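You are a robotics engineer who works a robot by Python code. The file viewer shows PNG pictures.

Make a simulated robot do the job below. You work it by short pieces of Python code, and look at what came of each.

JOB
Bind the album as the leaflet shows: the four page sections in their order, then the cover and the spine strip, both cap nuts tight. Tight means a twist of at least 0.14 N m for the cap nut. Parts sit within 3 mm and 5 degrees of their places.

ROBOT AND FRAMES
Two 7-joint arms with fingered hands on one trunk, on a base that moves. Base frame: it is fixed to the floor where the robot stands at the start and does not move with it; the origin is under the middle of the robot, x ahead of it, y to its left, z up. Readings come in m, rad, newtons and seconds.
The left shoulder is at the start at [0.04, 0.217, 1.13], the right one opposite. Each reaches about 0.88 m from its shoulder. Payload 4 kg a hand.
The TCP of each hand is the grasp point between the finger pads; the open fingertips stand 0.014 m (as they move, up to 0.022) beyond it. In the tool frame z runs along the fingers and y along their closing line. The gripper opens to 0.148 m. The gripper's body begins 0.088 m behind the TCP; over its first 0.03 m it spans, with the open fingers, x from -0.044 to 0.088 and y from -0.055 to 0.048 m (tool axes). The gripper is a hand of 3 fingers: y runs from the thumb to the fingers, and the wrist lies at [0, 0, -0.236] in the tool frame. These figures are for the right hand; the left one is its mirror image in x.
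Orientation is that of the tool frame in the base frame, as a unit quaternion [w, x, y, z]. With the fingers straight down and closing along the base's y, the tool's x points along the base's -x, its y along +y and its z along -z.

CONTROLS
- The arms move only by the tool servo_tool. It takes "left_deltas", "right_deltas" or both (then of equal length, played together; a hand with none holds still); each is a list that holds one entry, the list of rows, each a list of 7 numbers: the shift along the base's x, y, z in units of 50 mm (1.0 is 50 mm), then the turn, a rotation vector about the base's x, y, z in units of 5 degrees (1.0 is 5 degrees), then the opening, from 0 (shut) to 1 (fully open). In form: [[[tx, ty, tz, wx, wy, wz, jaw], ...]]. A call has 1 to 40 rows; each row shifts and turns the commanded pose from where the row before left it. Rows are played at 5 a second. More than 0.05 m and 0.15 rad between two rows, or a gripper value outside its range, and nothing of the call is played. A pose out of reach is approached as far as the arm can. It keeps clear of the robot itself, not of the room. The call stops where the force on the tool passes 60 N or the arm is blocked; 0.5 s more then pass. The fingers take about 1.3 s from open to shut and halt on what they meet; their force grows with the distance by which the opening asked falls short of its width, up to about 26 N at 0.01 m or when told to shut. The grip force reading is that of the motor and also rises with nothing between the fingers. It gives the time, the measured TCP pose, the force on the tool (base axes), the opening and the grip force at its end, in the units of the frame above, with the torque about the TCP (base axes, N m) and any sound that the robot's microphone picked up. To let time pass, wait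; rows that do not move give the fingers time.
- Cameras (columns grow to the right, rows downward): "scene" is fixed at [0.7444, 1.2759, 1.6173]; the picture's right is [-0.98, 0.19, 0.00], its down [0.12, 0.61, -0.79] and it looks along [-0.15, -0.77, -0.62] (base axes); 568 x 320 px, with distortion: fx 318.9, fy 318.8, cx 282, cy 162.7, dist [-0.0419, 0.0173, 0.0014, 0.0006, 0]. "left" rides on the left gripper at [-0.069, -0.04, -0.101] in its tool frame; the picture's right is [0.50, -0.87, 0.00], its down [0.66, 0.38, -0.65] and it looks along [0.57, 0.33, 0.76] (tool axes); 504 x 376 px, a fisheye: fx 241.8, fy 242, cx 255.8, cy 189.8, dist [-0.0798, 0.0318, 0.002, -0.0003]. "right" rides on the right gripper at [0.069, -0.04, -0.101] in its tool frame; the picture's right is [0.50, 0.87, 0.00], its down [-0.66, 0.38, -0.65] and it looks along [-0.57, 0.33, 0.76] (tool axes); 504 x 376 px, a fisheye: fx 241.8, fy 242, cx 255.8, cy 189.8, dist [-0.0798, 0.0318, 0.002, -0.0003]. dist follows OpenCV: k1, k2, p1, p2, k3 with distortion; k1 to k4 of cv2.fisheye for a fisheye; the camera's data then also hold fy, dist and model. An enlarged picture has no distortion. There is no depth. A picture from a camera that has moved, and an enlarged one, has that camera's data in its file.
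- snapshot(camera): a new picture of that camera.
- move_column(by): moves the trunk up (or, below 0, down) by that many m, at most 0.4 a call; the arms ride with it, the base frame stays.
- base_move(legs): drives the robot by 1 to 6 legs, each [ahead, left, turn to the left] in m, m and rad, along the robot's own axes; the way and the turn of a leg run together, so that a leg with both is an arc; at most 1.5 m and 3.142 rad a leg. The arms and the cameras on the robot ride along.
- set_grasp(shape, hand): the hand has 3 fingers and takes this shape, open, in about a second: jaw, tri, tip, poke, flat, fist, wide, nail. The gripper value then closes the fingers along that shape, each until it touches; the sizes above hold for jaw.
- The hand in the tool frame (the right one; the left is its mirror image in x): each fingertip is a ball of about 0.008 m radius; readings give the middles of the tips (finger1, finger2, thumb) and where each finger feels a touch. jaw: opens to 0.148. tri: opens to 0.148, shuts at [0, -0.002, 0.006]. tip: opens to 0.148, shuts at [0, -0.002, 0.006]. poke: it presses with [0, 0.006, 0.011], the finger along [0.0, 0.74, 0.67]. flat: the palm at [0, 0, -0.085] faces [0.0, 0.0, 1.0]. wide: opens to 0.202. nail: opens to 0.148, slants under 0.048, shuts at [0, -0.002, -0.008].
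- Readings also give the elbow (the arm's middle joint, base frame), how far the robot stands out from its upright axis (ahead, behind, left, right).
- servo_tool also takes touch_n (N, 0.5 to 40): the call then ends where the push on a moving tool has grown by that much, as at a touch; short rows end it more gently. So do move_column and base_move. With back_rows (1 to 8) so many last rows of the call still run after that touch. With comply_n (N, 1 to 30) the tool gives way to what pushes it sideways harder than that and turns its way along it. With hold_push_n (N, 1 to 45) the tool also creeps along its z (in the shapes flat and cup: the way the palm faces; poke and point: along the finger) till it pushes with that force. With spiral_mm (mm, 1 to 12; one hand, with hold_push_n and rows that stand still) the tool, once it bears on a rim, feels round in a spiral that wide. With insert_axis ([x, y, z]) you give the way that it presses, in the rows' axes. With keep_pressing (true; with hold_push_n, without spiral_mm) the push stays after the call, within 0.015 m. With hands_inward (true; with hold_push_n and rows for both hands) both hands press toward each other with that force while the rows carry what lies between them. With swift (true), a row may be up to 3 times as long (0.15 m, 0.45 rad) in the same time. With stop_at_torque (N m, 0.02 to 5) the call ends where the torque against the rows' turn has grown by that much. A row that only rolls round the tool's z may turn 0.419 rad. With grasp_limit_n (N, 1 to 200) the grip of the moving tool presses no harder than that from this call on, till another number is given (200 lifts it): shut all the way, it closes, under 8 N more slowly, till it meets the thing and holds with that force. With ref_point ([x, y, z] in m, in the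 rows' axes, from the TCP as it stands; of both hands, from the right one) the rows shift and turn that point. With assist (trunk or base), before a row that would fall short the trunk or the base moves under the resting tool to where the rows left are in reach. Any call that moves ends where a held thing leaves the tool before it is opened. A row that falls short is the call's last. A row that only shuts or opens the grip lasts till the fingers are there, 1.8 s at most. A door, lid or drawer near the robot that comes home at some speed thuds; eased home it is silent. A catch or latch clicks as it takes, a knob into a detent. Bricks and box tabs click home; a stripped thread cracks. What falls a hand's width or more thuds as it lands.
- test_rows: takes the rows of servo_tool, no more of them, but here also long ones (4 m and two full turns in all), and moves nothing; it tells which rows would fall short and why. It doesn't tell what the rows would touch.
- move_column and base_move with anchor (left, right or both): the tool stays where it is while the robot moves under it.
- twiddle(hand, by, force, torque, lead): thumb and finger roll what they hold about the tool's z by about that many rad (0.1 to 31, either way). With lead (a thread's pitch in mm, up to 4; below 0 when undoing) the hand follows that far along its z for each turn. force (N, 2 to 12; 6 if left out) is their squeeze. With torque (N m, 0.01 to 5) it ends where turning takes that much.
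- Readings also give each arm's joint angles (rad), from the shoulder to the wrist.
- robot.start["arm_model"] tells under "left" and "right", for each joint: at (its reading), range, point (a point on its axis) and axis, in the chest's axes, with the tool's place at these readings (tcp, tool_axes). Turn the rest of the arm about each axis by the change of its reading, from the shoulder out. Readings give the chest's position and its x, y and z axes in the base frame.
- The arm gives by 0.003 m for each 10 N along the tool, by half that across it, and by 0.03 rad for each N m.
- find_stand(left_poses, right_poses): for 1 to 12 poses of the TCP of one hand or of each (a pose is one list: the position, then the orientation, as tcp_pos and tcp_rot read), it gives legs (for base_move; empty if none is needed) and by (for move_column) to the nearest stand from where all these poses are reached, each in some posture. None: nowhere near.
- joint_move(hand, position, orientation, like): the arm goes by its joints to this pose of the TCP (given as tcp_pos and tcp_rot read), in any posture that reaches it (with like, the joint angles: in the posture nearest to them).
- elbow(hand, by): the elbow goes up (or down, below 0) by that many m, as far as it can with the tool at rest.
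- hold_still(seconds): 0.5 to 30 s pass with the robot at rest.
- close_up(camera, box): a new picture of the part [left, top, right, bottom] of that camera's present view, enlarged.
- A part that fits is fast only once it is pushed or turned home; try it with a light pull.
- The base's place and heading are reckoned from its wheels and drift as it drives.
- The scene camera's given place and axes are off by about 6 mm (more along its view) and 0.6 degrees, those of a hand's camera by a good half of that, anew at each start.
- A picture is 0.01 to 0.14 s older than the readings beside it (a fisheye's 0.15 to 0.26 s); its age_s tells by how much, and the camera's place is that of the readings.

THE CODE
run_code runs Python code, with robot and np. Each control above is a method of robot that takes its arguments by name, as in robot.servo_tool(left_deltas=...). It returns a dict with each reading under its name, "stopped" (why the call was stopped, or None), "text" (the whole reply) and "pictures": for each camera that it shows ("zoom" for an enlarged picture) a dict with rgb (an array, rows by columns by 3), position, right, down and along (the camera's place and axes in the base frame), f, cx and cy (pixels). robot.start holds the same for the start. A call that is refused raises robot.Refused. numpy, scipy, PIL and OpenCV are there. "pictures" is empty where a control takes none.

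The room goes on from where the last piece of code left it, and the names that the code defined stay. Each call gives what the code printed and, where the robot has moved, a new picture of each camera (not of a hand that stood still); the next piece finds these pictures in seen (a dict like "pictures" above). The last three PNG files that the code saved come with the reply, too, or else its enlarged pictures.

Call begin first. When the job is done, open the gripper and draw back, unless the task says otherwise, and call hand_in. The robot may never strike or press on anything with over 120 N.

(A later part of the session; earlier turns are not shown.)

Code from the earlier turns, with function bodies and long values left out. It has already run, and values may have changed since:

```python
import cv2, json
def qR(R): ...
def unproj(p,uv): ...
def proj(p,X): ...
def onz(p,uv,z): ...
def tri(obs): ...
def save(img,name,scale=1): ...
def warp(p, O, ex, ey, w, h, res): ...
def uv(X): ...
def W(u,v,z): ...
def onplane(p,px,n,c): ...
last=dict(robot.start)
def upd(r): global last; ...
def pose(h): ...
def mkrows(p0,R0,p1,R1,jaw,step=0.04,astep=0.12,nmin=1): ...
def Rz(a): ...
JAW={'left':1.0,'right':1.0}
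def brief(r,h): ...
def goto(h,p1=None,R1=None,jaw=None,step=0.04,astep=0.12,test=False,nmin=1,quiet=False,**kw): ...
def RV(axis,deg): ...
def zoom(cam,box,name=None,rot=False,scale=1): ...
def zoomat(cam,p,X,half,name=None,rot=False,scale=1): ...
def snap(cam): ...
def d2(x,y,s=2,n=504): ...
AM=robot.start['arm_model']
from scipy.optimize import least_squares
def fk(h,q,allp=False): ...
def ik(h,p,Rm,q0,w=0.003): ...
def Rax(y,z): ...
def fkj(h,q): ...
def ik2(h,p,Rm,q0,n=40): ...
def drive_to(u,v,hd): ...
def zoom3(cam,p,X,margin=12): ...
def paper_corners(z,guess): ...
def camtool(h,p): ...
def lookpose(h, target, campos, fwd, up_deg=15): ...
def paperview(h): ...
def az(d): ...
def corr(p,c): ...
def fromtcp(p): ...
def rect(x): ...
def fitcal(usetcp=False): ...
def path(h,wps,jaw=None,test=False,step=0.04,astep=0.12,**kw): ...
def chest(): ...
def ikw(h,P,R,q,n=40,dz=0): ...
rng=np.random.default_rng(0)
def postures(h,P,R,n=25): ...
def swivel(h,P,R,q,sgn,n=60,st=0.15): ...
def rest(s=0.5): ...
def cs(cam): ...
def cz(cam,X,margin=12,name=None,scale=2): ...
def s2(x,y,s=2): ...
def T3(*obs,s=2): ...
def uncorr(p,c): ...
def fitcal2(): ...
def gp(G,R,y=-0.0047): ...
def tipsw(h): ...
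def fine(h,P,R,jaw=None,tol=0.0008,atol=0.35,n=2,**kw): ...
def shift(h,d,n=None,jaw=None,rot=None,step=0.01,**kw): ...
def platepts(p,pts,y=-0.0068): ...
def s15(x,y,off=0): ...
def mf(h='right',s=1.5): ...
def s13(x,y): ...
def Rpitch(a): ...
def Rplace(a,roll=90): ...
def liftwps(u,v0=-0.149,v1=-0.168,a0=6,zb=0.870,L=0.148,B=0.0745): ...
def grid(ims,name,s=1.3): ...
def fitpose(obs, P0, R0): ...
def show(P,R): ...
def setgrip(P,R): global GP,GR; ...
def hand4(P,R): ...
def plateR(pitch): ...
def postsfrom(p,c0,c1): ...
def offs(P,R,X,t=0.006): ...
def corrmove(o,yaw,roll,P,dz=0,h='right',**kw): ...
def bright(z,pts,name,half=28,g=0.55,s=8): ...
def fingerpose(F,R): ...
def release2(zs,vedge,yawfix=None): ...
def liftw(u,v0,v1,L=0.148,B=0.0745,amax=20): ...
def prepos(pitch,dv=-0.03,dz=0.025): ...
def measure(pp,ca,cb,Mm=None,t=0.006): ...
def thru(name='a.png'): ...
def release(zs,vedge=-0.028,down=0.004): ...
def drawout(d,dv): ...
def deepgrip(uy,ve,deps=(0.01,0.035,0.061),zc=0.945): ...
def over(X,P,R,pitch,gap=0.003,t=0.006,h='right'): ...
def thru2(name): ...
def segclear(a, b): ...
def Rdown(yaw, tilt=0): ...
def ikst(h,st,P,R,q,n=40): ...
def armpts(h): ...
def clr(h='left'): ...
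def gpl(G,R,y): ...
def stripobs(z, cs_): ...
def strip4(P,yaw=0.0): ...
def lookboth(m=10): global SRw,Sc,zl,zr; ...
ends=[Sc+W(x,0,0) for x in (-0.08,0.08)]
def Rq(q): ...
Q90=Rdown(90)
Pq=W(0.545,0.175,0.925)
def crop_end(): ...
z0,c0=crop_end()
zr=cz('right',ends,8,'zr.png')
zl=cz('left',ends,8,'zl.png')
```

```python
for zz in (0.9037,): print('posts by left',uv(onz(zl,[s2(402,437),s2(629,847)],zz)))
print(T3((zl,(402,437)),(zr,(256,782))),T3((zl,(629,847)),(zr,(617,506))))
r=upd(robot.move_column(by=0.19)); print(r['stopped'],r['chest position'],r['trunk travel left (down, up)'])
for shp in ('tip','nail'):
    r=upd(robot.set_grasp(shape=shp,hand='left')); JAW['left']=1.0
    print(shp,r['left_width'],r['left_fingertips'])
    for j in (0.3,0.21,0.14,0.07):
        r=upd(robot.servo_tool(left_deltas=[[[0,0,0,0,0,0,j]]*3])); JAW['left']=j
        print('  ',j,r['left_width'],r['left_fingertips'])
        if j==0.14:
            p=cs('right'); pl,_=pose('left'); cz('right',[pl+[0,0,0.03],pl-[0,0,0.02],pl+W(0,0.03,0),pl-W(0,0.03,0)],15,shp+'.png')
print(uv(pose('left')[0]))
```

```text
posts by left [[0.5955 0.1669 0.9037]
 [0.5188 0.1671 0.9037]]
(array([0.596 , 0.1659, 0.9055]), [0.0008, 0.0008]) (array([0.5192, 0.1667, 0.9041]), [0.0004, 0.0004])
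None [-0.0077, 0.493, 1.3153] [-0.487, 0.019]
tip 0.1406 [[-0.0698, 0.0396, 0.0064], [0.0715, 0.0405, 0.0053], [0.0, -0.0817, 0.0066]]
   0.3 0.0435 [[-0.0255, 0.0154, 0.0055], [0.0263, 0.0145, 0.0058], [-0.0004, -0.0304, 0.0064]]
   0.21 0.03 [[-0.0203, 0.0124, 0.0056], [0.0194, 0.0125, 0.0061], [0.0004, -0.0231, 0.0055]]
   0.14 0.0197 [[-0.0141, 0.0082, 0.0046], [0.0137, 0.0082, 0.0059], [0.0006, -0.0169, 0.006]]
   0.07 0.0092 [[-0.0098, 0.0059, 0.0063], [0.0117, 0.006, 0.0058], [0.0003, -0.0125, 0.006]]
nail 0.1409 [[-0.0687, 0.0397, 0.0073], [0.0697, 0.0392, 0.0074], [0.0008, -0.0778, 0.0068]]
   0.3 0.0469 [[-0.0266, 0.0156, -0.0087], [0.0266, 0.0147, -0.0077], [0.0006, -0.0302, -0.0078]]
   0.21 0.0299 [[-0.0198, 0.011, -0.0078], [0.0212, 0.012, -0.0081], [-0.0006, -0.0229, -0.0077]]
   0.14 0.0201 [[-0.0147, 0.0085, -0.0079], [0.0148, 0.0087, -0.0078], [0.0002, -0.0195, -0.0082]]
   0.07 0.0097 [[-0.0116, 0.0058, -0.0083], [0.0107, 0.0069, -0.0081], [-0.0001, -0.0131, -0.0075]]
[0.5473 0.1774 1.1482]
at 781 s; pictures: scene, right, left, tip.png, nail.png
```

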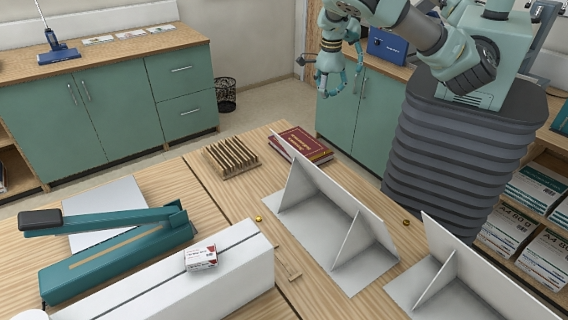

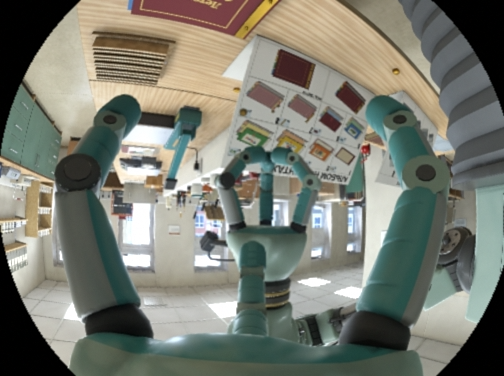

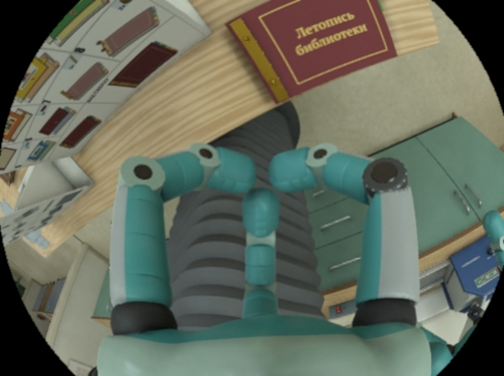

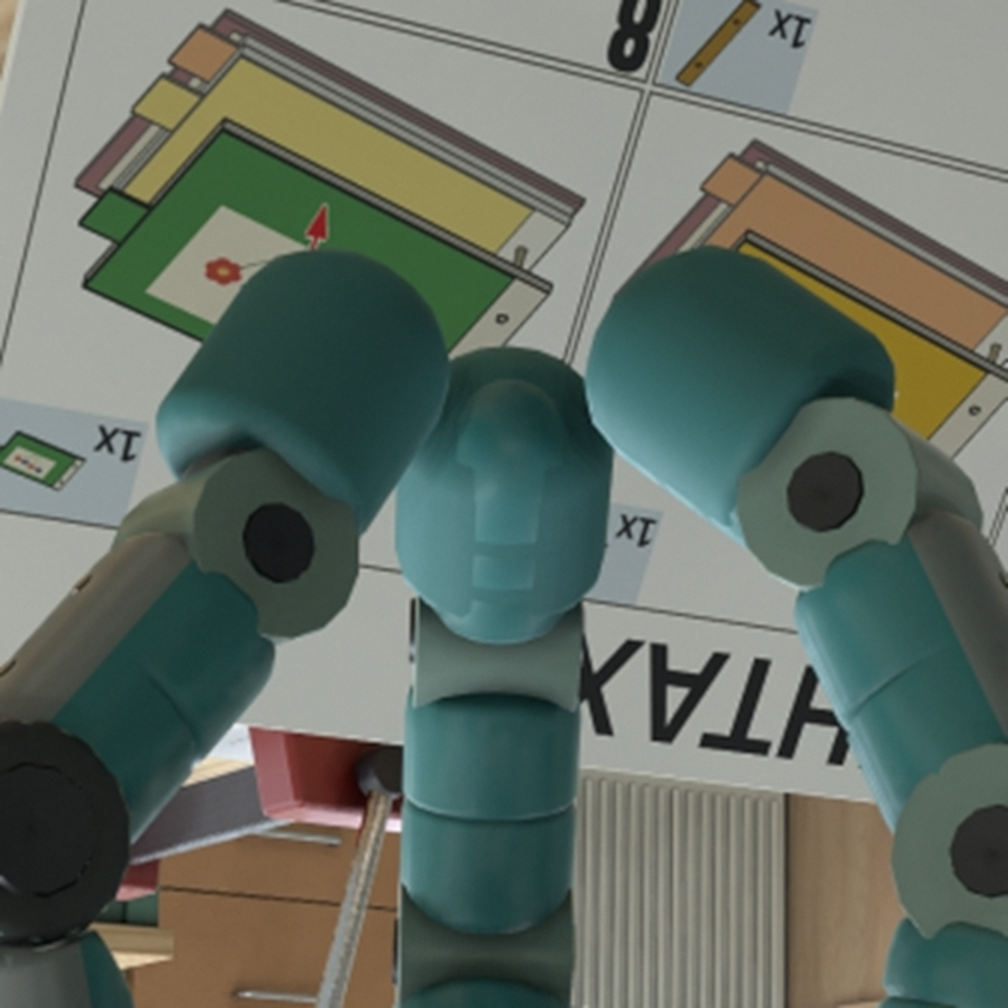

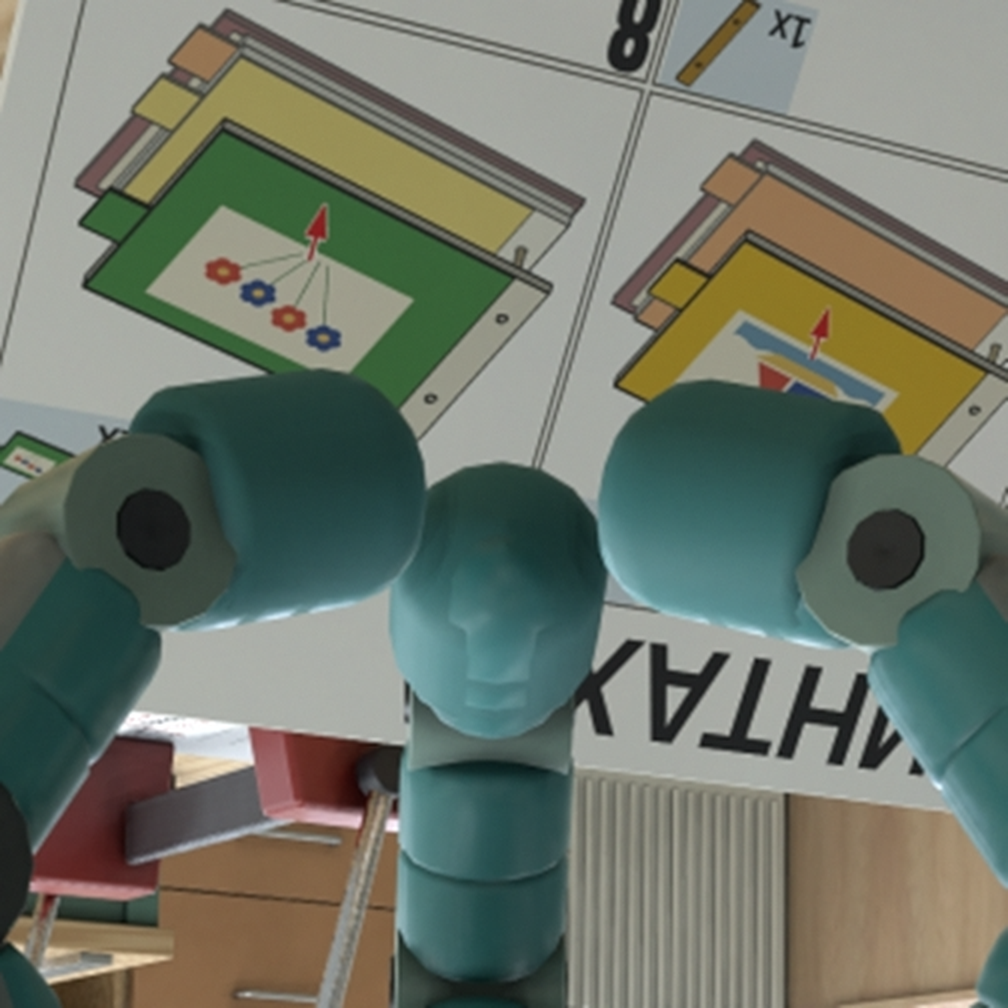

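```python
clr('left'); print(last['left_joint angles'])
wps=[(W(0.6,0.16,1.19),Rdown(85)),(W(0.7,0.18,1.2),Rdown(70)),(W(0.8,0.26,1.2),Rdown(45)),(W(0.87,0.28,1.15),Rdown(10)),(W(0.877,0.286,1.0),Rdown(5)),(W(0.877,0.286,0.862),Rdown(5))]
path('left',wps,jaw=0.27,test=True)
```

```text
elbow [0.685 0.389 1.506] wrist [0.548 0.178 1.384] clear fore 0.355 hand 0.225 upper 0.375
[-0.817, 2.485, 0.787, 2.128, -1.515, 1.265, 0.34]
12 left hand would fall short: row 11, 12 (row 11: joint 1 at its end (1 is at the shoulder); short by 0.009 m and 0.0 rad; another posture of the arm reaches the last pose; with assist the robot looks for a place from which the rows are in reach)
left fingertips at the last pose, as now bent (base frame): [[0.701, 0.603, 0.871], [0.692, 0.623, 0.871], [0.679, 0.604, 0.871]]
at 781 s; pictures: scene
```

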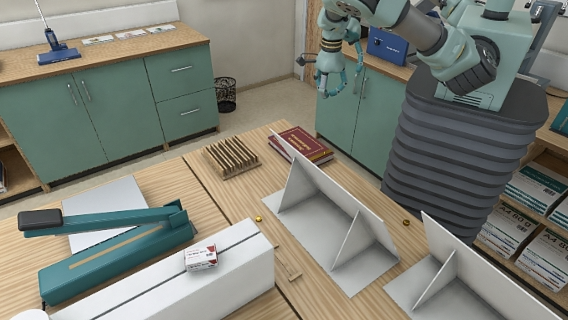

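```python
N2=W(0.877,0.286,0.8614)
ch=uv(np.array(last['chest position'])); hd=np.degrees(last['robot x, y, heading'][2])-23.3; print(ch,hd)
lo,hi=np.array(AM['left']['range']).T; print(lo,hi)
for czz in (1.315,1.28,1.25,1.22):
    print('chest',czz); out=[]
    for i in range(40):
        q0=rng.uniform(lo,hi) if i%2 else np.array(last['left_joint angles'])+rng.normal(0,0.4,7)
        q,e,m,pw=ikst('left',(ch[0],ch[1],hd,czz),N2,Rdown(5),np.clip(q0,lo,hi),60)
        if e<1e-3 and not any(np.abs(q-o[0]).max()<0.25 for o in out): out.append((q,m,pw))
    for q,m,pw in out:
        if abs(q[6])<2.5: print('  ',q.round(2),'m',round(m,2),'elbow',pw[3].round(2),'fore',round(segclear(pw[3],pw[5]),3),'upper',round(segclear(pw[1],pw[3]),3))
```

```text
[0.1877 0.4563 1.3152] -64.55296124941927
[-1.1519 -0.4014 -2.5656  0.0349 -2.8623 -2.8623 -3.002 ] [2.9671 2.5656 2.5656 2.5133 2.8623 2.8623 3.002 ]
chest 1.315
   [ 0.66  1.02 -0.78  1.14  1.68 -1.63  1.68] m 1.1 elbow [0.73 0.51 1.17] fore 0.011 upper 0.072
   [ 1.11  1.11 -1.63  1.14 -1.91  1.25 -2.24] m 0.76 elbow [0.75 0.5  1.23] fore 0.045 upper 0.113
   [ 0.95  0.15  1.35  1.14 -0.28 -1.91  0.61] m 0.55 elbow [0.6  0.28 1.12] fore 0.005 upper 0.163
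chest 1.28
   [ 1.19  1.16 -1.64  1.22 -1.95  1.33 -2.23] m 0.77 elbow [0.76 0.51 1.22] fore 0.041 upper 0.096
   [ 0.78  1.11 -0.95  1.22  1.79 -1.63  1.74] m 1.07 elbow [0.74 0.52 1.16] fore 0.013 upper 0.06
   [ 0.65  1.05 -0.69  1.22  1.72 -1.76  1.76] m 1.1 elbow [0.73 0.52 1.14] fore 0.001 upper 0.055
   [1.13 0.11 1.55 1.22 1.44 1.8  2.44] m 0.52 elbow [0.6  0.25 1.13] fore 0.004 upper 0.167
chest 1.25
   [ 1.23  0.1   1.6   1.28 -0.68 -1.79  0.37] m 0.5 elbow [0.6  0.24 1.13] fore 0.005 upper 0.165
   [ 1.26  1.19 -1.65  1.28 -1.98  1.41 -2.24] m 0.76 elbow [0.76 0.52 1.2 ] fore 0.036 upper 0.081
   [ 0.84  1.15 -0.99  1.28  1.84 -1.68  1.79] m 1.02 elbow [0.75 0.53 1.15] fore 0.007 upper 0.048
   [1.19 0.1  1.54 1.28 1.36 1.86 2.38] m 0.5 elbow [0.6  0.24 1.12] fore 0.004 upper 0.161
chest 1.22
   [ 1.29  0.1   1.59  1.32 -0.72 -1.83  0.36] m 0.5 elbow [0.6  0.23 1.12] fore 0.004 upper 0.16
   [ 0.96  1.19 -1.09  1.32  1.91 -1.72  1.83] m 0.95 elbow [0.75 0.53 1.14] fore 0.003 upper 0.039
   [ 1.33  1.22 -1.66  1.32 -2.    1.49 -2.25] m 0.75 elbow [0.76 0.53 1.18] fore 0.029 upper 0.065
at 781 s; pictures: none, as the robot has not moved
```

```python
def bestclear(h,st,P,R,q0,marg=0.08):
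    su,sv,hd,czz=st; Rb=Rz(23.3+hd); O=W(su,sv,czz)
    p=Rb.inv().apply(np.array(P)-O); Rm=(Rb.inv()*R).as_matrix()
    lo,hi=np.array(AM[h]['range']).T
    def parts(q):
        T,Rt,J,pts=fkj(h,q); pw=uv(Rb.apply(pts)+O)
        return np.r_[p-T,0.3*cv2.Rodrigues(Rm@Rt.T)[0].ravel()],pw
    def f(q):
        e,pw=parts(q); c=min(segclear(pw[3],pw[5]),segclear(pw[1],pw[3])-0.02)
        return np.r_[e*30,0.2-c]
    s=least_squares(f,np.clip(q0,lo+marg+1e-3,hi-marg-1e-3),bounds=(lo+marg,hi-marg),max_nfev=40)
    e,pw=parts(s.x); return s.x,np.linalg.norm(e),segclear(pw[3],pw[5]),segclear(pw[1],pw[3]),pw
import time
t0=time.time()
for czz in (1.325,1.28):
  for q0 in ([1.11,1.11,-1.63,1.14,-1.91,1.25,-2.24],[-0.9,1.9,1.2,1.2,-1.6,1.2,-1.0],[1.6,0.9,-2.2,1.2,-1.4,1.2,-1.5],[1.5,0.3,2.2,1.2,1.0,1.5,2.0]):
    q,e,cf,cu,pw=bestclear('left',(ch[0],ch[1],hd,czz),N2,Rdown(5),np.array(q0))
    print(czz,q.round(2),round(e,4),'fore',round(cf,3),'upper',round(cu,3),'elbow',pw[3].round(2),pw[4].round(2))
print(time.time()-t0)
```

```text
1.325 [ 1.52  0.97 -2.49  1.11 -1.26  0.86 -2.24] 0.0001 fore 0.059 upper 0.171 elbow [0.75 0.44 1.29] [0.81 0.4  1.24]
1.325 [-1.07  2.18 -0.    1.57 -1.12  0.47 -2.01] 0.0886 fore 0.063 upper 0.278 elbow [0.75 0.47 1.4 ] [0.8  0.42 1.33]
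1.325 [ 1.52  0.97 -2.49  1.11 -1.26  0.86 -2.24] 0.0001 fore 0.059 upper 0.171 elbow [0.75 0.44 1.29] [0.81 0.4  1.24]
1.325 [1.52 0.36 2.49 1.11 0.88 0.9  2.82] 0.0002 fore 0.039 upper 0.2 elbow [0.67 0.28 1.29] [0.75 0.26 1.23]
1.28 [ 1.66  1.04 -2.49  1.22 -1.4   0.96 -2.19] 0.0001 fore 0.057 upper 0.154 elbow [0.76 0.46 1.28] [0.82 0.41 1.23]
1.28 [-1.07  2.24 -0.    1.51 -0.98  0.55 -2.15] 0.0537 fore 0.059 upper 0.242 elbow [0.75 0.45 1.36] [0.8 0.4 1.3]
1.28 [ 1.66  1.04 -2.49  1.22 -1.4   0.96 -2.19] 0.0001 fore 0.057 upper 0.154 elbow [0.76 0.46 1.28] [0.82 0.41 1.23]
1.28 [1.11 0.12 1.51 1.22 1.46 1.84 2.44] 0.0002 fore 0.005 upper 0.164 elbow [0.6  0.26 1.12] [0.69 0.25 1.11]
1.2191689014434814
at 781 s; pictures: none, as the robot has not moved
```

```python
N1=W(0.50,0.55,0.8614); PA=W(0.5175,0.166,0.897); PB=W(0.5965,0.166,0.897)
qn={'right':np.array([1.5,0.8,-1.4,1.4,-1.4,1.3,1.0]),'left':np.array([1.5,0.8,-1.4,1.4,-1.4,1.3,-1.0])}
print(AM['right']['range'])
def bestyaw(h,st,P,yaws,q0):
    b=None
    for y in yaws:
        q,e,m,pw=ikst(h,st,P,Rdown(y),q0,40)
        if e<1e-3 and (b is None or m>b[1]): b=(y,m,q,pw)
    return b
for st in [(0.186,0.15,40,1.3),(0.186,0.05,30,1.3),(0.186,0.1,20,1.3),(0.186,0.2,20,1.3),(0.186,0.25,0,1.3),(0.186,0.15,0,1.3),(0.186,0.2,40,1.3),(0.186,0.25,30,1.3)]:
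    print(st)
    b=bestyaw('right',st,N2,range(0,360,45),qn['right'])
    if b: print('   R nut2 yaw',b[0],'m',round(b[1],2),b[2].round(2),'fore',round(segclear(b[3][3],b[3][5]),3),'elbow',b[3][3].round(2))
    for h,P,nm in (('left',N1,'L nut1'),('left',PA,'L A'),('left',PB,'L B'),('right',PA,'R A'),('right',PB,'R B')):
        b=bestyaw(h,st,P,range(0,360,60),qn[h])
        print('   ',nm,None if not b else (b[0],round(b[1],2),round(segclear(b[3][3],b[3][5]),2)),end='')
    print()
```

```text
[[-1.15192, 2.96706], [-0.40143, 2.56563], [-2.56563, 2.56563], [0.03491, 2.51327], [-2.86234, 2.86234], [-2.86234, 2.86234], [-3.00197, 3.00197]]
(0.186, 0.15, 40, 1.3)
   R nut2 yaw 315 m 0.64 [ 1.29  0.48 -1.79  0.67 -1.85  1.38 -1.85] fore 0.019 elbow [0.69 0.1  1.2 ]
    L nut1 (240, np.float64(0.66), 0.24)    L A (300, np.float64(0.06), 0.24)    L B None    R A (180, np.float64(0.05), 0.23)    R B (180, np.float64(0.25), 0.18)
(0.186, 0.05, 30, 1.3)
    L nut1 (240, np.float64(0.76), 0.24)    L A (240, np.float64(0.43), 0.24)    L B (300, np.float64(0.35), 0.18)    R A (240, np.float64(0.43), 0.24)    R B (300, np.float64(0.61), 0.18)
(0.186, 0.1, 20, 1.3)
    L nut1 (60, np.float64(0.67), 0.24)    L A (240, np.float64(0.47), 0.24)    L B (240, np.float64(0.39), 0.18)    R A (180, np.float64(0.42), 0.24)    R B (240, np.float64(0.59), 0.18)
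(0.186, 0.2, 20, 1.3)
    L nut1 (60, np.float64(0.54), 0.24)    L A (240, np.float64(0.2), 0.24)    L B (300, np.float64(0.14), 0.18)    R A (180, np.float64(0.19), 0.24)    R B (180, np.float64(0.42), 0.18)
(0.186, 0.25, 0, 1.3)
    L nut1 (0, np.float64(0.32), 0.24)    L A (240, np.float64(0.39), 0.22)    L B (240, np.float64(0.39), 0.18)    R A (180, np.float64(0.36), 0.24)    R B (180, np.float64(0.6), 0.18)
(0.186, 0.15, 0, 1.3)
    L nut1 (60, np.float64(0.45), 0.24)    L A (180, np.float64(0.47), 0.24)    L B (180, np.float64(0.61), 0.18)    R A (180, np.float64(0.53), 0.24)    R B (120, np.float64(0.57), 0.18)
(0.186, 0.2, 40, 1.3)
   R nut2 yaw 90 m 0.86 [ 1.26  0.65 -1.69  0.9  -1.97  1.39  2.13] fore 0.023 elbow [0.71 0.09 1.2 ]
    L nut1 (240, np.float64(0.64), 0.24)    L A None    L B None    R A None    R B (120, np.float64(0.17), 0.18)
(0.186, 0.25, 30, 1.3)
   R nut2 yaw 315 m 0.7 [ 1.3   0.46 -1.81  0.73 -1.85  1.37 -1.94] fore 0.017 elbow [0.68 0.12 1.21]
    L nut1 (120, np.float64(0.58), 0.24)    L A None    L B None    R A (180, np.float64(0.0), 0.24)    R B (120, np.float64(0.22), 0.18)
at 781 s; pictures: none, as the robot has not moved
```

```python
t0=time.time(); res_=[]
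for h,sts in (('left',[(0.186,v,hd_) for v in (0.1,0.25,0.4,0.55) for hd_ in (-50,-70,-90)]),('right',[(0.186,v,hd_) for v in (-0.05,0.1,0.25) for hd_ in (50,70,90)])):
    for st in sts:
        best=None
        for q0 in ([1.5,1.0,-2.3,1.2,-1.3,0.9,0],):
          for y in (0,180):
            q,e,cf,cu,pw=bestclear(h,(*st,1.32),N2,Rdown(y),np.array(q0),0.12)
            if e<1e-3 and (best is None or cf>best[1]): best=(q,cf,cu,pw,y)
        if best: print(h,st,best[4],best[0].round(2),'fore',round(best[1],3),'up',round(best[2],3),best[3][3].round(2))
print(time.time()-t0)
```

```text
left (0.186, 0.1, -50) 180 [ 1.55  1.38 -2.45  1.26 -1.44  0.85  0.37] fore 0.047 up 0.193 [0.7  0.37 1.3 ]
left (0.186, 0.1, -70) 180 [-0.44  1.72 -1.15  1.32 -0.05  0.45 -0.46] fore 0.065 up 0.221 [0.75 0.24 1.34]
left (0.186, 0.1, -90) 0 [-0.91  1.48 -1.43  1.17 -1.65 -0.95 -0.88] fore 0.059 up 0.187 [0.76 0.11 1.28]
left (0.186, 0.25, -50) 180 [ 1.55  1.09 -2.45  1.26 -1.45  0.86  0.67] fore 0.054 up 0.18 [0.73 0.42 1.3 ]
left (0.186, 0.25, -70) 180 [-0.1   1.63 -0.9   1.43 -1.44  0.71  0.71] fore 0.062 up 0.198 [0.75 0.4  1.32]
left (0.186, 0.25, -90) 180 [ 0.31  1.73 -2.05  1.41  0.37  0.41 -0.63] fore 0.068 up 0.224 [0.77 0.24 1.35]
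left (0.186, 0.4, -50) 180 [ 1.5   0.72 -2.45  0.99 -1.24  0.93  0.68] fore 0.05 up 0.164 [0.73 0.44 1.28]
left (0.186, 0.4, -70) 180 [ 1.56  1.29 -2.45  1.31 -1.49  0.85  0.88] fore 0.062 up 0.174 [0.77 0.44 1.3 ]
left (0.186, 0.4, -90) 0 [-0.18  1.72 -1.17  1.41 -0.73  0.44 -2.61] fore 0.068 up 0.222 [0.77 0.35 1.35]
left (0.186, 0.55, -70) 180 [ 1.45  0.88 -2.45  0.88 -1.14  0.97  0.72] fore 0.05 up 0.155 [0.74 0.45 1.27]
left (0.186, 0.55, -90) 180 [ 1.5   1.43 -2.45  1.15 -1.29  0.85  0.84] fore 0.06 up 0.171 [0.76 0.45 1.29]
right (0.186, -0.05, 70) 0 [ 1.28  0.61 -2.45  0.33 -0.95  1.25 -2.7 ] fore 0.02 up 0.165 [0.68 0.12 1.21]
right (0.186, -0.05, 90) 180 [ 1.43  1.23 -2.45  0.93 -1.1   0.92  0.75] fore 0.053 up 0.183 [0.74 0.12 1.28]
right (0.186, 0.1, 50) 0 [ 1.43  0.52 -2.45  0.71 -1.12  1.06 -2.57] fore 0.038 up 0.173 [0.71 0.13 1.25]
right (0.186, 0.1, 70) 180 [ 1.54  1.1  -2.45  1.17 -1.36  0.88  0.88] fore 0.061 up 0.19 [0.76 0.12 1.29]
right (0.186, 0.1, 90) 0 [-0.01  1.63 -1.03  1.34 -1.29  0.71 -2.26] fore 0.066 up 0.202 [0.77 0.15 1.32]
right (0.186, 0.25, 50) 180 [ 1.54  0.92 -2.45  1.19 -1.39  0.88  0.74] fore 0.055 up 0.187 [0.74 0.14 1.29]
right (0.186, 0.25, 70) 180 [ 1.6   1.49 -2.45  1.42 -1.63  0.86  0.85] fore 0.061 up 0.192 [0.76 0.13 1.3 ]
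right (0.186, 0.25, 90) 180 [ 0.33  1.76 -1.81  1.46 -0.42  0.35  0.18] fore 0.069 up 0.229 [0.77 0.27 1.35]
7.153818607330322
at 781 s; pictures: none, as the robot has not moved
```

```python
s=cs('scene')
print('bin',uv(onz(s,[(226,112)],0)[0]),'cab',uv(onz(s,[(215,135),(45,190),(300,80)],0)),'table end',uv(onz(s,[(283,119),(182,156),(2,215)],0.8614)))
for st in [(0.9,-0.46,40,1.3),(1.0,-0.46,40,1.3),(1.0,-0.46,60,1.3),(0.9,-0.46,20,1.3),(1.05,-0.46,50,1.2)]:
    b=bestyaw('left',st,N2,range(0,360,45),qn['left'])
    if b: print(st,'yaw',b[0],'m',round(b[1],2),b[2].round(2),'fore',round(segclear(b[3][3],b[3][5]),3),'elbow',b[3][3].round(2))
goto('left',W(0.5,0.2,1.23),Rdown(90),jaw=0.27)
print(drive_to(0.13,0.2,0))
r=upd(robot.base_move(legs=drive_to(0.13,0.2,0))); print(r['stopped'],r['robot x, y, heading'],uv(np.array(r['chest position'])))
print(uv(pose('left')[0]),uv(pose('right')[0])); print(armpts('left').round(2))
```

```text
bin [ 0.0344 -1.8424  0.    ] cab [[ 0.3116 -1.5097  0.    ]
 [ 1.6935 -1.5519  0.    ]
 [-1.0743 -2.0523  0.    ]] table end [[ 0.4599 -0.184   0.8614]
 [ 0.9509 -0.1737  0.8614]
 [ 1.5508 -0.2014  0.8614]]
(0.9, -0.46, 40, 1.3) yaw 135 m 0.91 [ 1.14  1.07 -1.62  0.94 -1.85  1.31 -1.99] fore 0.036 elbow [0.73 0.08 1.22]
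(1.0, -0.46, 40, 1.3) yaw 180 m 0.96 [ 0.96  1.25 -1.44  1.   -1.83  1.29 -1.34] fore 0.049 elbow [0.77 0.06 1.22]
(1.0, -0.46, 60, 1.3) yaw 135 m 0.35 [ 1.23  0.59 -1.71  0.39 -1.77  1.41 -2.46] fore 0.071 elbow [0.83 0.03 1.19]
(0.9, -0.46, 20, 1.3) yaw 225 m 1.02 [ 0.34  1.55 -1.14  1.18 -1.49  0.99 -0.34] fore 0.056 elbow [0.76 0.1  1.27]
(1.05, -0.46, 50, 1.2) yaw 180 m 0.9 [ 1.36  1.18 -1.64  1.03 -1.96  1.56 -1.49] fore 0.048 elbow [0.76 0.04 1.17]
left t 782.3 stop: None uvz [0.4984 0.2009 1.23  ] F [-0.2, 0.6, 0.3] T [-0.02, -0.02, 0.0] w 0.0375 g 0.0
[[0.21017193642704773, -0.16215047360565238, 0.0], [0.0, 0.0, 1.1266617157146788]]
None [0.0402, 0.2337, 0.418] [0.1314 0.2021 1.3169]
[0.4939 0.38   1.2299] [0.5644 0.2592 1.2067]
[[0.17 0.35 1.32]
 [0.17 0.42 1.32]
 [0.22 0.48 1.38]
 [0.37 0.62 1.54]
 [0.43 0.55 1.53]
 [0.49 0.38 1.47]
 [0.49 0.38 1.41]]
at 787 s; pictures: scene, right, left
```

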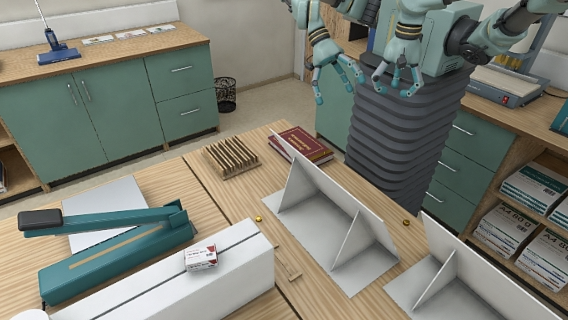

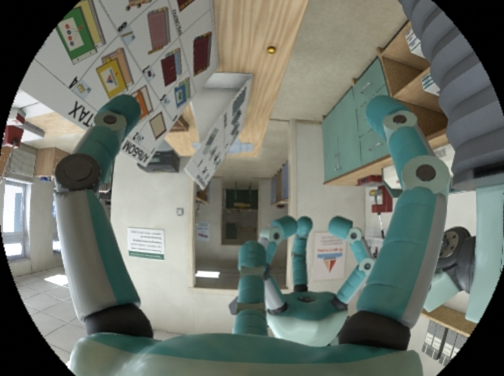

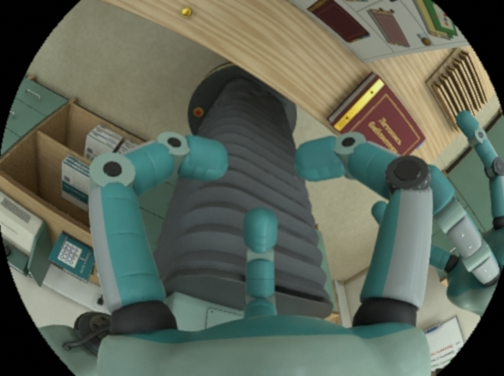

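```python
goto('right',W(0.42,-0.05,1.2),Rdown(110),jaw=0.5)
print(last['right_joint angles'],last['left_joint angles'])
st=(0.131,0.202,0.6,1.2)
for nm,P in (('N1',N1),('A',PA),('B',PB)):
    for y in (0,45,90,135,180):
        q,e,m,pw=ikst('left',st,P,Rdown(y),qn['left'],50); print(nm,y,q.round(2),round(e,4),round(m,2),pw[3].round(2))
r=upd(robot.elbow(hand='left',by=-0.25)); print(r['left_joint angles'],uv(r['left_elbow']))
```

```text
right t 789.4 stop: None uvz [ 0.4191 -0.0511  1.2001] F [-0.4, -0.5, -0.1] T [0.02, -0.02, 0.01] w 0.0738 g 0.0
[2.506, 1.0, -2.166, 2.489, -1.59, 1.625, 2.04] [-0.689, 2.492, 0.981, 2.176, -1.414, 1.468, 0.358]
N1 0 [ 1.49  1.19 -1.85  2.12 -2.23  1.53 -2.64] 0.0 0.36 [0.32 0.75 1.18]
N1 45 [ 1.36  1.2  -1.69  2.12 -2.28  1.6  -1.9 ] 0.0 0.4 [0.32 0.75 1.17]
N1 90 [ 1.3   1.2  -1.62  2.12 -2.3   1.64 -1.14] 0.0 0.4 [0.31 0.75 1.16]
N1 135 [ 1.28  1.21 -1.59  2.12 -2.3   1.65 -0.36] 0.0 0.4 [0.31 0.75 1.16]
N1 180 [ 1.28  1.21 -1.59  2.12 -2.3   1.65  0.43] 0.0 0.4 [0.31 0.75 1.16]
A 0 [ 1.71  0.08 -1.97  1.86 -1.93  1.37 -1.8 ] 0.0 0.48 [0.53 0.42 1.24]
A 45 [ 1.68  0.09 -1.93  1.86 -1.97  1.43 -1.03] 0.0 0.5 [0.53 0.43 1.23]
A 90 [ 1.67  0.1  -1.92  1.86 -1.98  1.44 -0.25] 0.0 0.5 [0.53 0.43 1.23]
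A 135 [ 1.67  0.1  -1.92  1.86 -1.98  1.44  0.53] 0.0 0.5 [0.53 0.43 1.23]
A 180 [ 1.65  0.1  -1.9   1.86 -2.    1.47  1.31] 0.0 0.5 [0.53 0.43 1.22]
B 0 [ 1.68  0.07 -1.96  1.55 -1.84  1.41 -2.12] 0.0 0.47 [0.53 0.42 1.23]
B 45 [ 1.66  0.08 -1.92  1.55 -1.89  1.45 -1.34] 0.0 0.48 [0.53 0.42 1.22]
B 90 [ 1.65  0.08 -1.91  1.55 -1.9   1.47 -0.56] 0.0 0.48 [0.53 0.42 1.22]
B 135 [ 1.65  0.08 -1.91  1.55 -1.91  1.47  0.22] 0.0 0.48 [0.53 0.42 1.22]
B 180 [ 1.64  0.08 -1.9   1.55 -1.91  1.48  1.  ] 0.0 0.49 [0.53 0.42 1.22]
[-1.143, 2.388, 1.585, 2.178, -1.812, 2.009, 0.337] [0.4243 0.6489 1.4348]
at 791 s; pictures: scene, right
```

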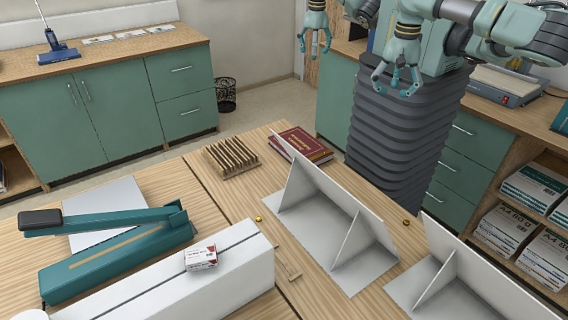

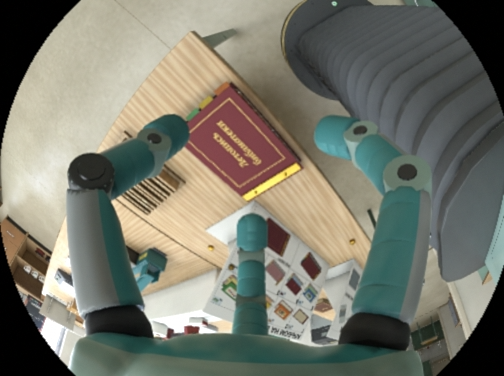

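```python
Pn=W(0.42,0.50,1.22); Qn=Rdown(150)
q1,e,m,el=ikw('left',Pn,Qn,np.array([1.6,1.1,-1.6,2.2,-2.0,1.8,0.0]),60); print(q1.round(2),e,m,el)
q0=np.array(last['left_joint angles']); O,A=chest()
for t in np.linspace(0,1,9):
    T,Rt,J,pts=fkj('left',q0+(q1-q0)*t); print(round(t,2),'tcp',uv(A.T@T+O).round(2),'elbow',uv(A.T@pts[3]+O).round(2),'wrist',uv(A.T@pts[5]+O).round(2))
```

```text
[ 2.03  1.2  -1.52  2.39 -1.88  2.2  -0.07] 5.297244499711338e-16 0.12180374716118125 [0.3049 0.7458 1.3897]
0.0 tcp [0.49 0.38 1.23] elbow [0.42 0.65 1.44] wrist [0.49 0.38 1.47]
0.12 tcp [0.49 0.48 1.27] elbow [0.34 0.69 1.49] wrist [0.47 0.44 1.5 ]
0.25 tcp [0.45 0.56 1.28] elbow [0.25 0.72 1.5 ] wrist [0.43 0.51 1.51]
0.38 tcp [0.42 0.6  1.27] elbow [0.18 0.75 1.46] wrist [0.4  0.58 1.51]
0.5 tcp [0.39 0.61 1.24] elbow [0.15 0.77 1.4 ] wrist [0.37 0.62 1.48]
0.62 tcp [0.39 0.58 1.21] elbow [0.17 0.78 1.35] wrist [0.38 0.62 1.45]
0.75 tcp [0.41 0.55 1.2 ] elbow [0.21 0.78 1.32] wrist [0.4  0.6  1.43]
0.88 tcp [0.42 0.51 1.2 ] elbow [0.27 0.77 1.34] wrist [0.42 0.55 1.44]
1.0 tcp [0.42 0.5  1.22] elbow [0.3  0.75 1.39] wrist [0.42 0.5  1.46]
at 791 s; pictures: none, as the robot has not moved
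```

```python
r=upd(robot.joint_move(hand='left',position=list(map(float,Pn)),orientation=list(map(float,qR(Qn))),like=list(map(float,q1))))
print(r['stopped'],r['left_joint angles'],uv(r['left_tcp_pos']))
p=cs('left'); print(proj(p,N1))
goto('left',W(0.47,0.53,1.1),Rdown(135))
r=upd(robot.move_column(by=-0.1)); print(r['chest position'],r['left_joint angles'],uv(r['left_tcp_pos']),uv(r['right_tcp_pos']))
rest()
za=cz('left',[N1+W(0.03,0.03,0),N1-W(0.03,0.03,0),N1+W(0.03,-0.03,0),N1-W(0.03,-0.03,0)],12,'za.png')
```

```text
None [2.016, 1.196, -1.48, 2.396, -1.874, 2.224, -0.063] [0.4203 0.4995 1.2199]
[[255.6393  14.2772]]
left t 799.2 stop: None uvz [0.4696 0.5319 1.0998] F [-0.4, -0.4, 0.3] T [0.0, 0.03, 0.04] w 0.0375 g 0.0
[0.0402, 0.2359, 1.2147] [1.738, 1.253, -1.681, 2.32, -2.126, 1.922, -0.351] [0.4698 0.5324 0.9995] [ 0.4193 -0.0503  1.1016]
at 802 s; pictures: scene, right, left, za.png
```

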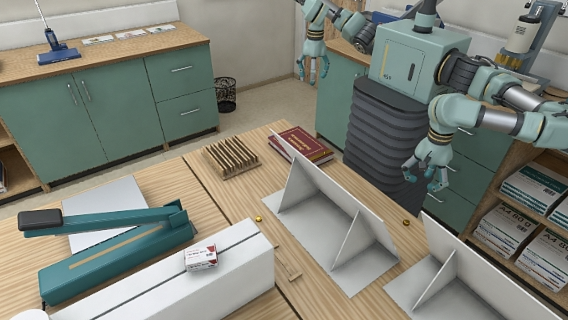

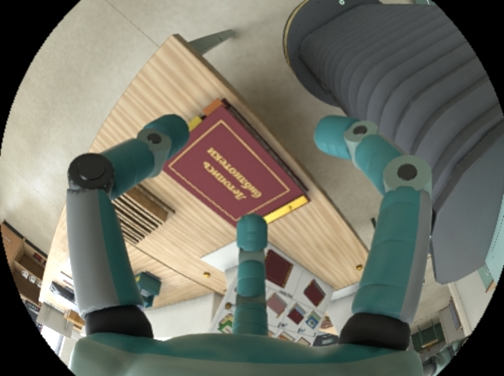

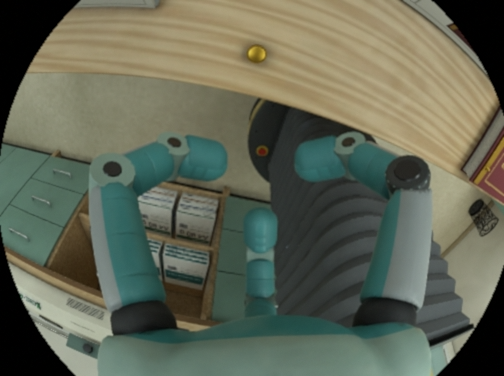

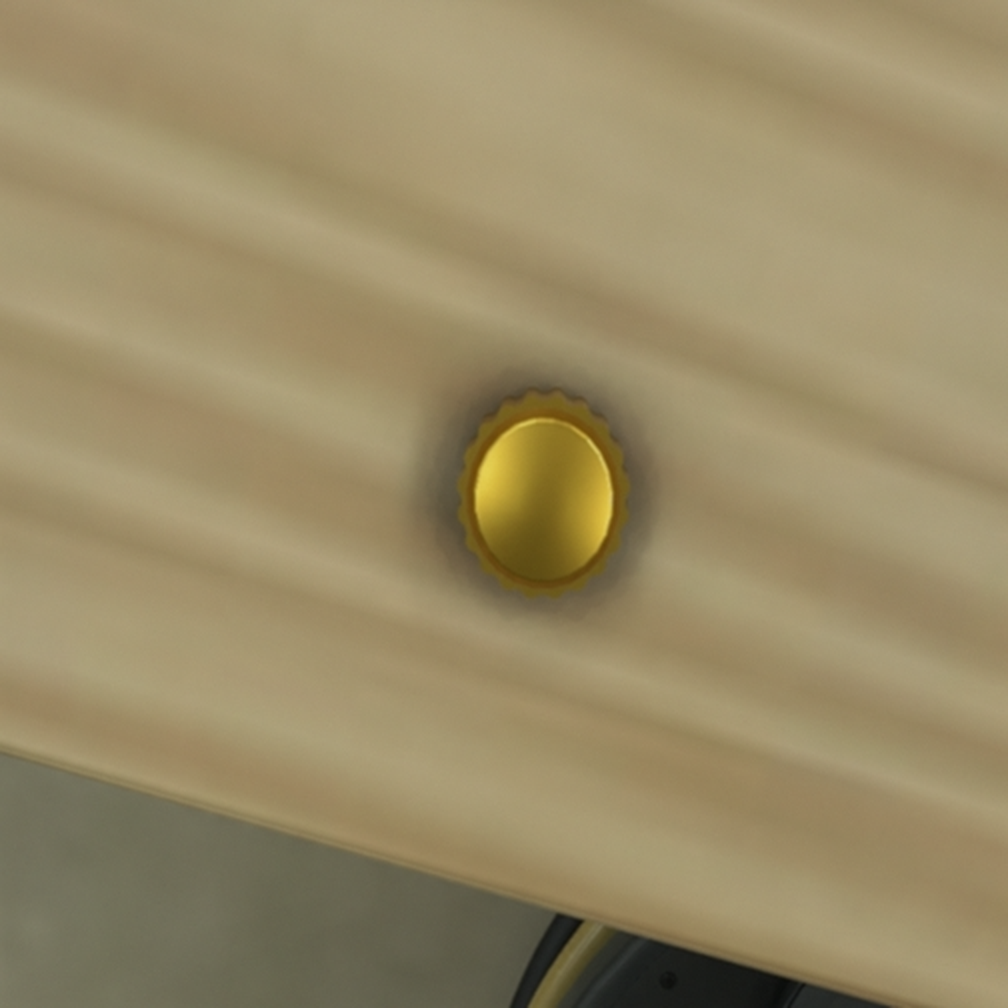

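```python
Na=onz(za,[s2(544,499)],0.873)[0]; print(uv(Na), np.linalg.norm(np.diff(onz(za,[s2(459,495),s2(629,495)],0.871),axis=0)))
QN=Rdown(135)
goto('left',np.r_[Na[:2],0.90],QN,step=0.025)
fine('left',np.r_[Na[:2],0.90],QN)
box=[Na+W(a,b,c) for a in (-0.02,0.02) for b in (-0.02,0.02) for c in (-0.012,0)]
zb=cz('left',box,8,'zb.png'); print(proj(zb,Na)*2+0.5)
```

```text
[0.5126 0.5478 0.873 ] 0.01935640293660408
left t 803.2 stop: None uvz [0.5122 0.5474 0.9015] F [0.1, 0.0, 0.1] T [0.01, -0.04, 0.03] w 0.0375 g 0.0
left at [0.5143 0.5482 0.9009] err mm [1.7 0.4 0.9] deg [-0.25  0.07  0.26] F [-0.1, -0.4, 0.6]
[[483.7038 598.1589]]
at 806 s; pictures: scene, left, zb.png
```

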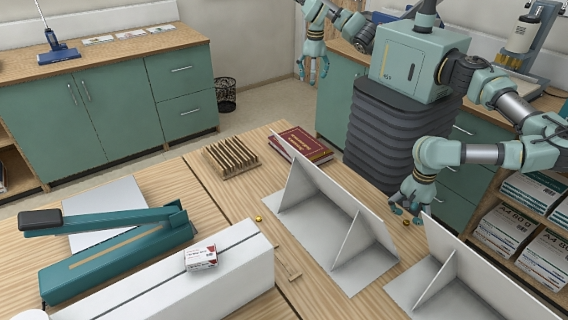

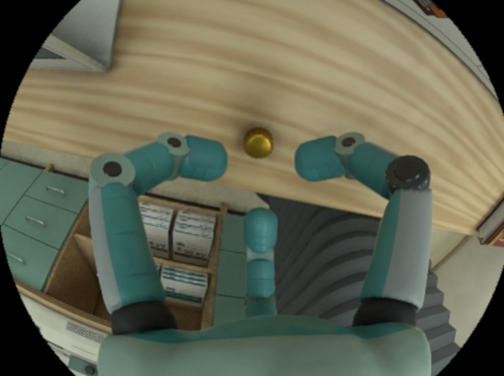

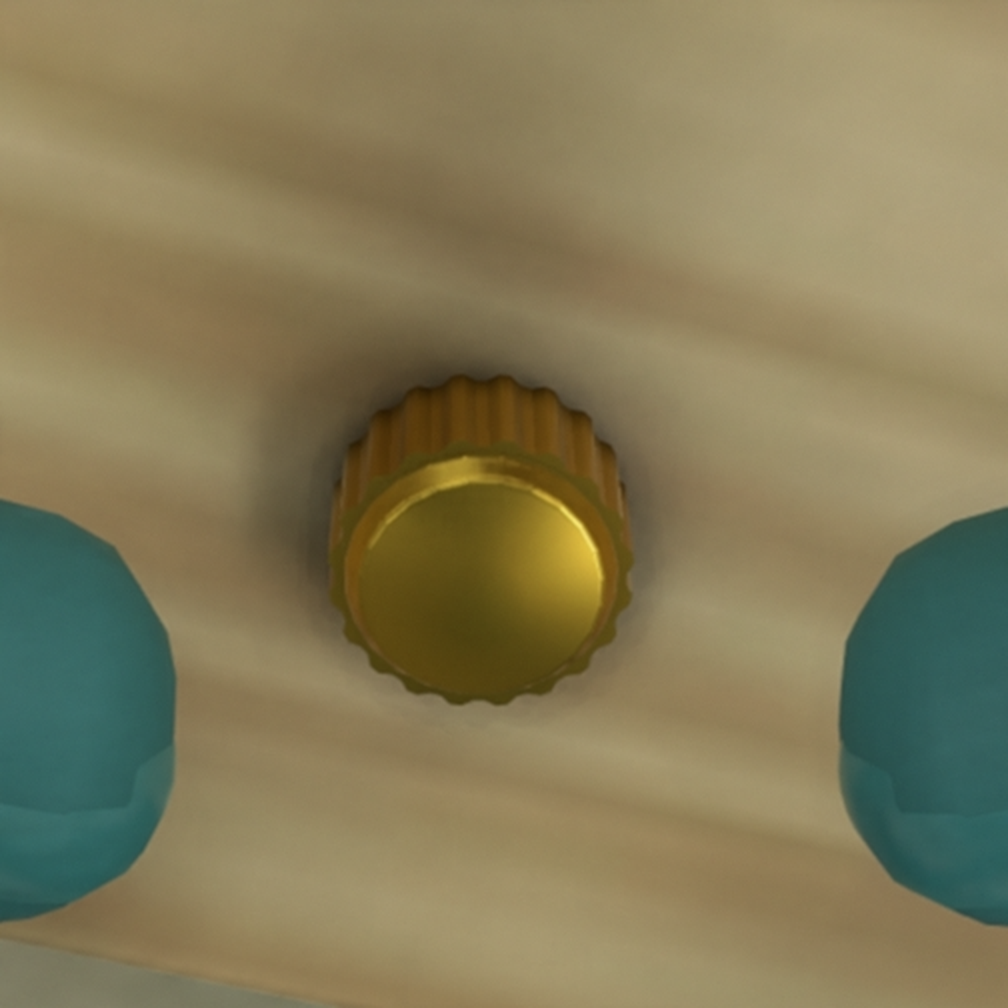

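```python
print(T3((za,(544,494)),(zb,(482,573))),T3((za,(544,499)),(zb,(480,590))))
b0=onz(zb,[s2(482,377)],0.8614)[0]; print('near bottom edge',uv(b0))
for zz in (0.869,0.8705,0.872):
    e=onz(zb,[s2(482,443),s2(481,704),s2(329,573),s2(634,573)],zz); print(zz,uv(e).round(4).tolist(),np.linalg.norm(e[0]-e[1]).round(4),np.linalg.norm(e[2]-e[3]).round(4),uv((e[0]+e[1])/2))
```

```text
(array([0.5127, 0.5479, 0.87  ]), [0.0, 0.0]) (array([0.5124, 0.5478, 0.8717]), [0.0001, 0.0001])
near bottom edge [0.5217 0.5504 0.8614]
0.869 [[0.521, 0.5502, 0.869], [0.5023, 0.545, 0.869], [0.5094, 0.5573, 0.869], [0.5147, 0.5382, 0.869]] 0.0194 0.0198 [0.5116 0.5476 0.869 ]
0.8705 [[0.5217, 0.5505, 0.8705], [0.5033, 0.5453, 0.8705], [0.5103, 0.5574, 0.8705], [0.5155, 0.5386, 0.8705]] 0.0192 0.0196 [0.5125 0.5479 0.8705]
0.872 [[0.5225, 0.5507, 0.872], [0.5042, 0.5456, 0.872], [0.5112, 0.5576, 0.872], [0.5163, 0.5389, 0.872]] 0.019 0.0194 [0.5134 0.5481 0.872 ]
at 806 s; pictures: none, as the robot has not moved
```

```python
Nc=W(0.5125,0.5479,0.8614)
goto('left',Nc+[0,0,0.012],QN,jaw=0.23,step=0.01)
fine('left',Nc+[0,0,0.006],QN,tol=0.001)
print([uv(t) for t in tipsw('left')], uv(np.mean(tipsw('left'),0)))
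r=upd(robot.servo_tool(left_deltas=[[[0,0,0,0,0,0,0.23]]*8],hold_push_n=3)); brief(r,'left'); print(r['left_fingertips'],r.get('left_touch'))
zb=cz('left',box,8,'zb.png')
```

```text
left t 807.1 stop: None uvz [0.512  0.5471 0.8721] F [0.2, -0.1, 0.5] T [-0.01, 0.04, 0.0] w 0.0339 g 0.1
left at [0.5125 0.5497 0.8663] err mm [ 0.   1.8 -1.1] deg [0.11 0.02 0.19] F [-0.6, -0.1, 0.6]
[array([0.5199, 0.5742, 0.8746]), array([0.4877, 0.5434, 0.8738]), array([0.5294, 0.5315, 0.874 ])] [0.5123 0.5497 0.8741]
left t 812.1 stop: None uvz [0.5126 0.5492 0.86  ] F [-0.4, -0.8, 2.3] T [-0.01, 0.01, -0.05] w 0.0345 g 0.0
[[-0.0226, 0.012, -0.0083], [0.0203, 0.0131, -0.0074], [0.001, -0.0248, -0.0077]] [None, [0.0194, 0.0074, 0.0005], None]
at 812 s; pictures: scene, left, zb.png
```

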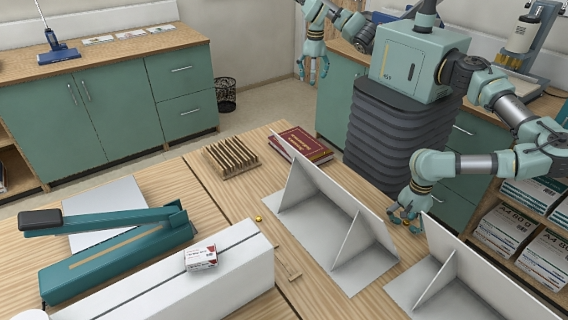

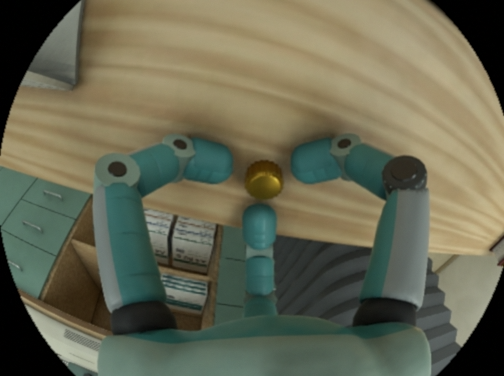

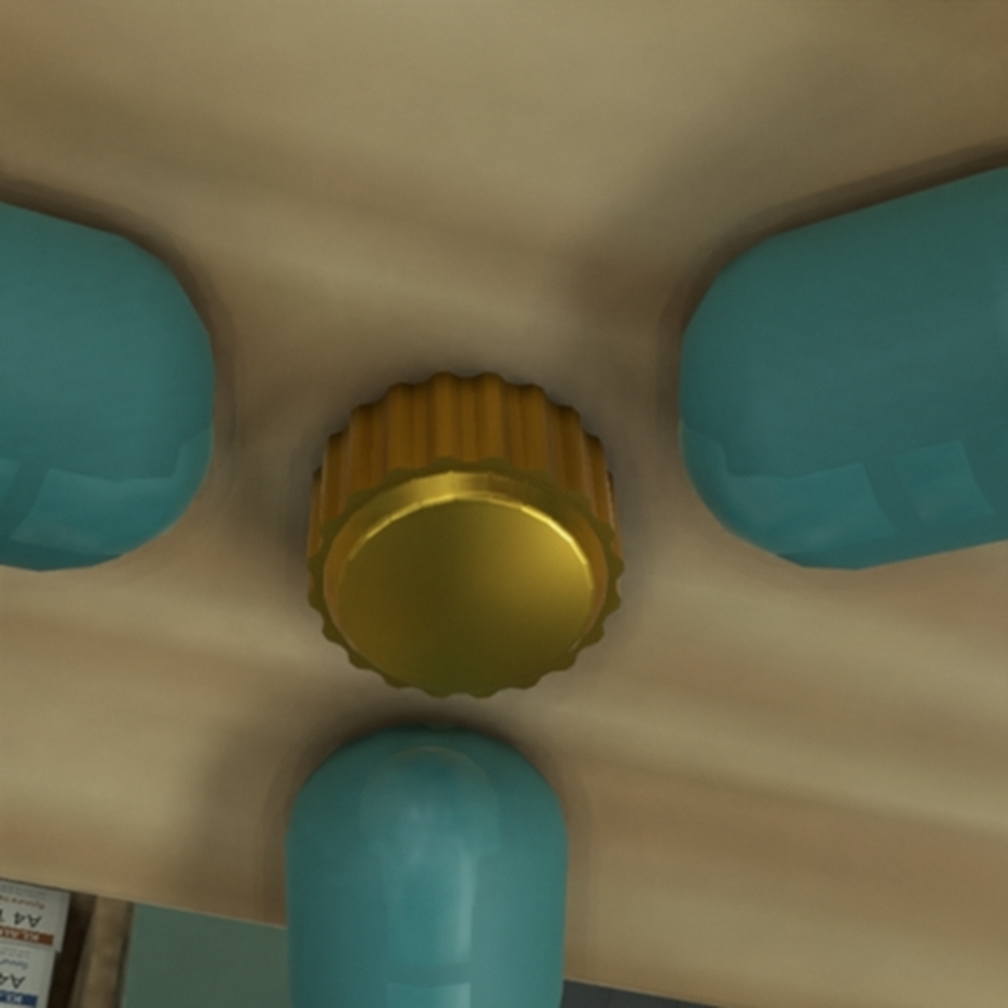

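```python
r=upd(robot.servo_tool(left_deltas=[[[0,0,0,0,0,0,0.0]]*6],hold_push_n=3,grasp_limit_n=5)); JAW['left']=0.0
brief(r,'left'); print(r['left_fingertips'],r.get('left_touch'))
zb=cz('left',box,8,'zb.png')
r=shift('left',[0,0,0.024],n=3); print(r['left_fingertips'],r.get('left_touch'))
rest()
def nutbox(h='left',m=0.018):
    p,R=pose(h); return [p+R.apply([a,b,c]) for a in (-m,m) for b in (-m,m) for c in (-0.012,0)]
zc=cz('left',nutbox(),8,'zc.png')
```

```text
left t 813.9 stop: None uvz [0.5121 0.5487 0.8584] F [-0.2, 0.0, 1.1] T [0.02, 0.0, 0.0] w 0.0175 g 5.5
[[-0.0124, 0.0075, -0.0085], [0.0132, 0.0079, -0.0092], [0.0007, -0.0166, -0.0089]] [[-0.0072, 0.0043, -0.0078], [0.0074, 0.0055, -0.0077], [0.0004, -0.012, -0.0078]]
left t 815.0 stop: None uvz [0.5127 0.5498 0.8829] F [-0.3, -0.1, -0.5] T [0.02, -0.02, -0.02] w 0.0168 g 5.3
    left_touch: [[-0.0082, 0.0037, -0.0094], [0.0076, 0.0044, -0.0091], [0.0001, -0.0107, -0.0094]]
[[-0.0124, 0.0075, -0.0085], [0.0131, 0.0067, -0.0091], [0.0007, -0.0166, -0.0089]] [[-0.0082, 0.0037, -0.0094], [0.0076, 0.0044, -0.0091], [0.0001, -0.0107, -0.0094]]
at 816 s; pictures: scene, left, zb.png, zc.png
```

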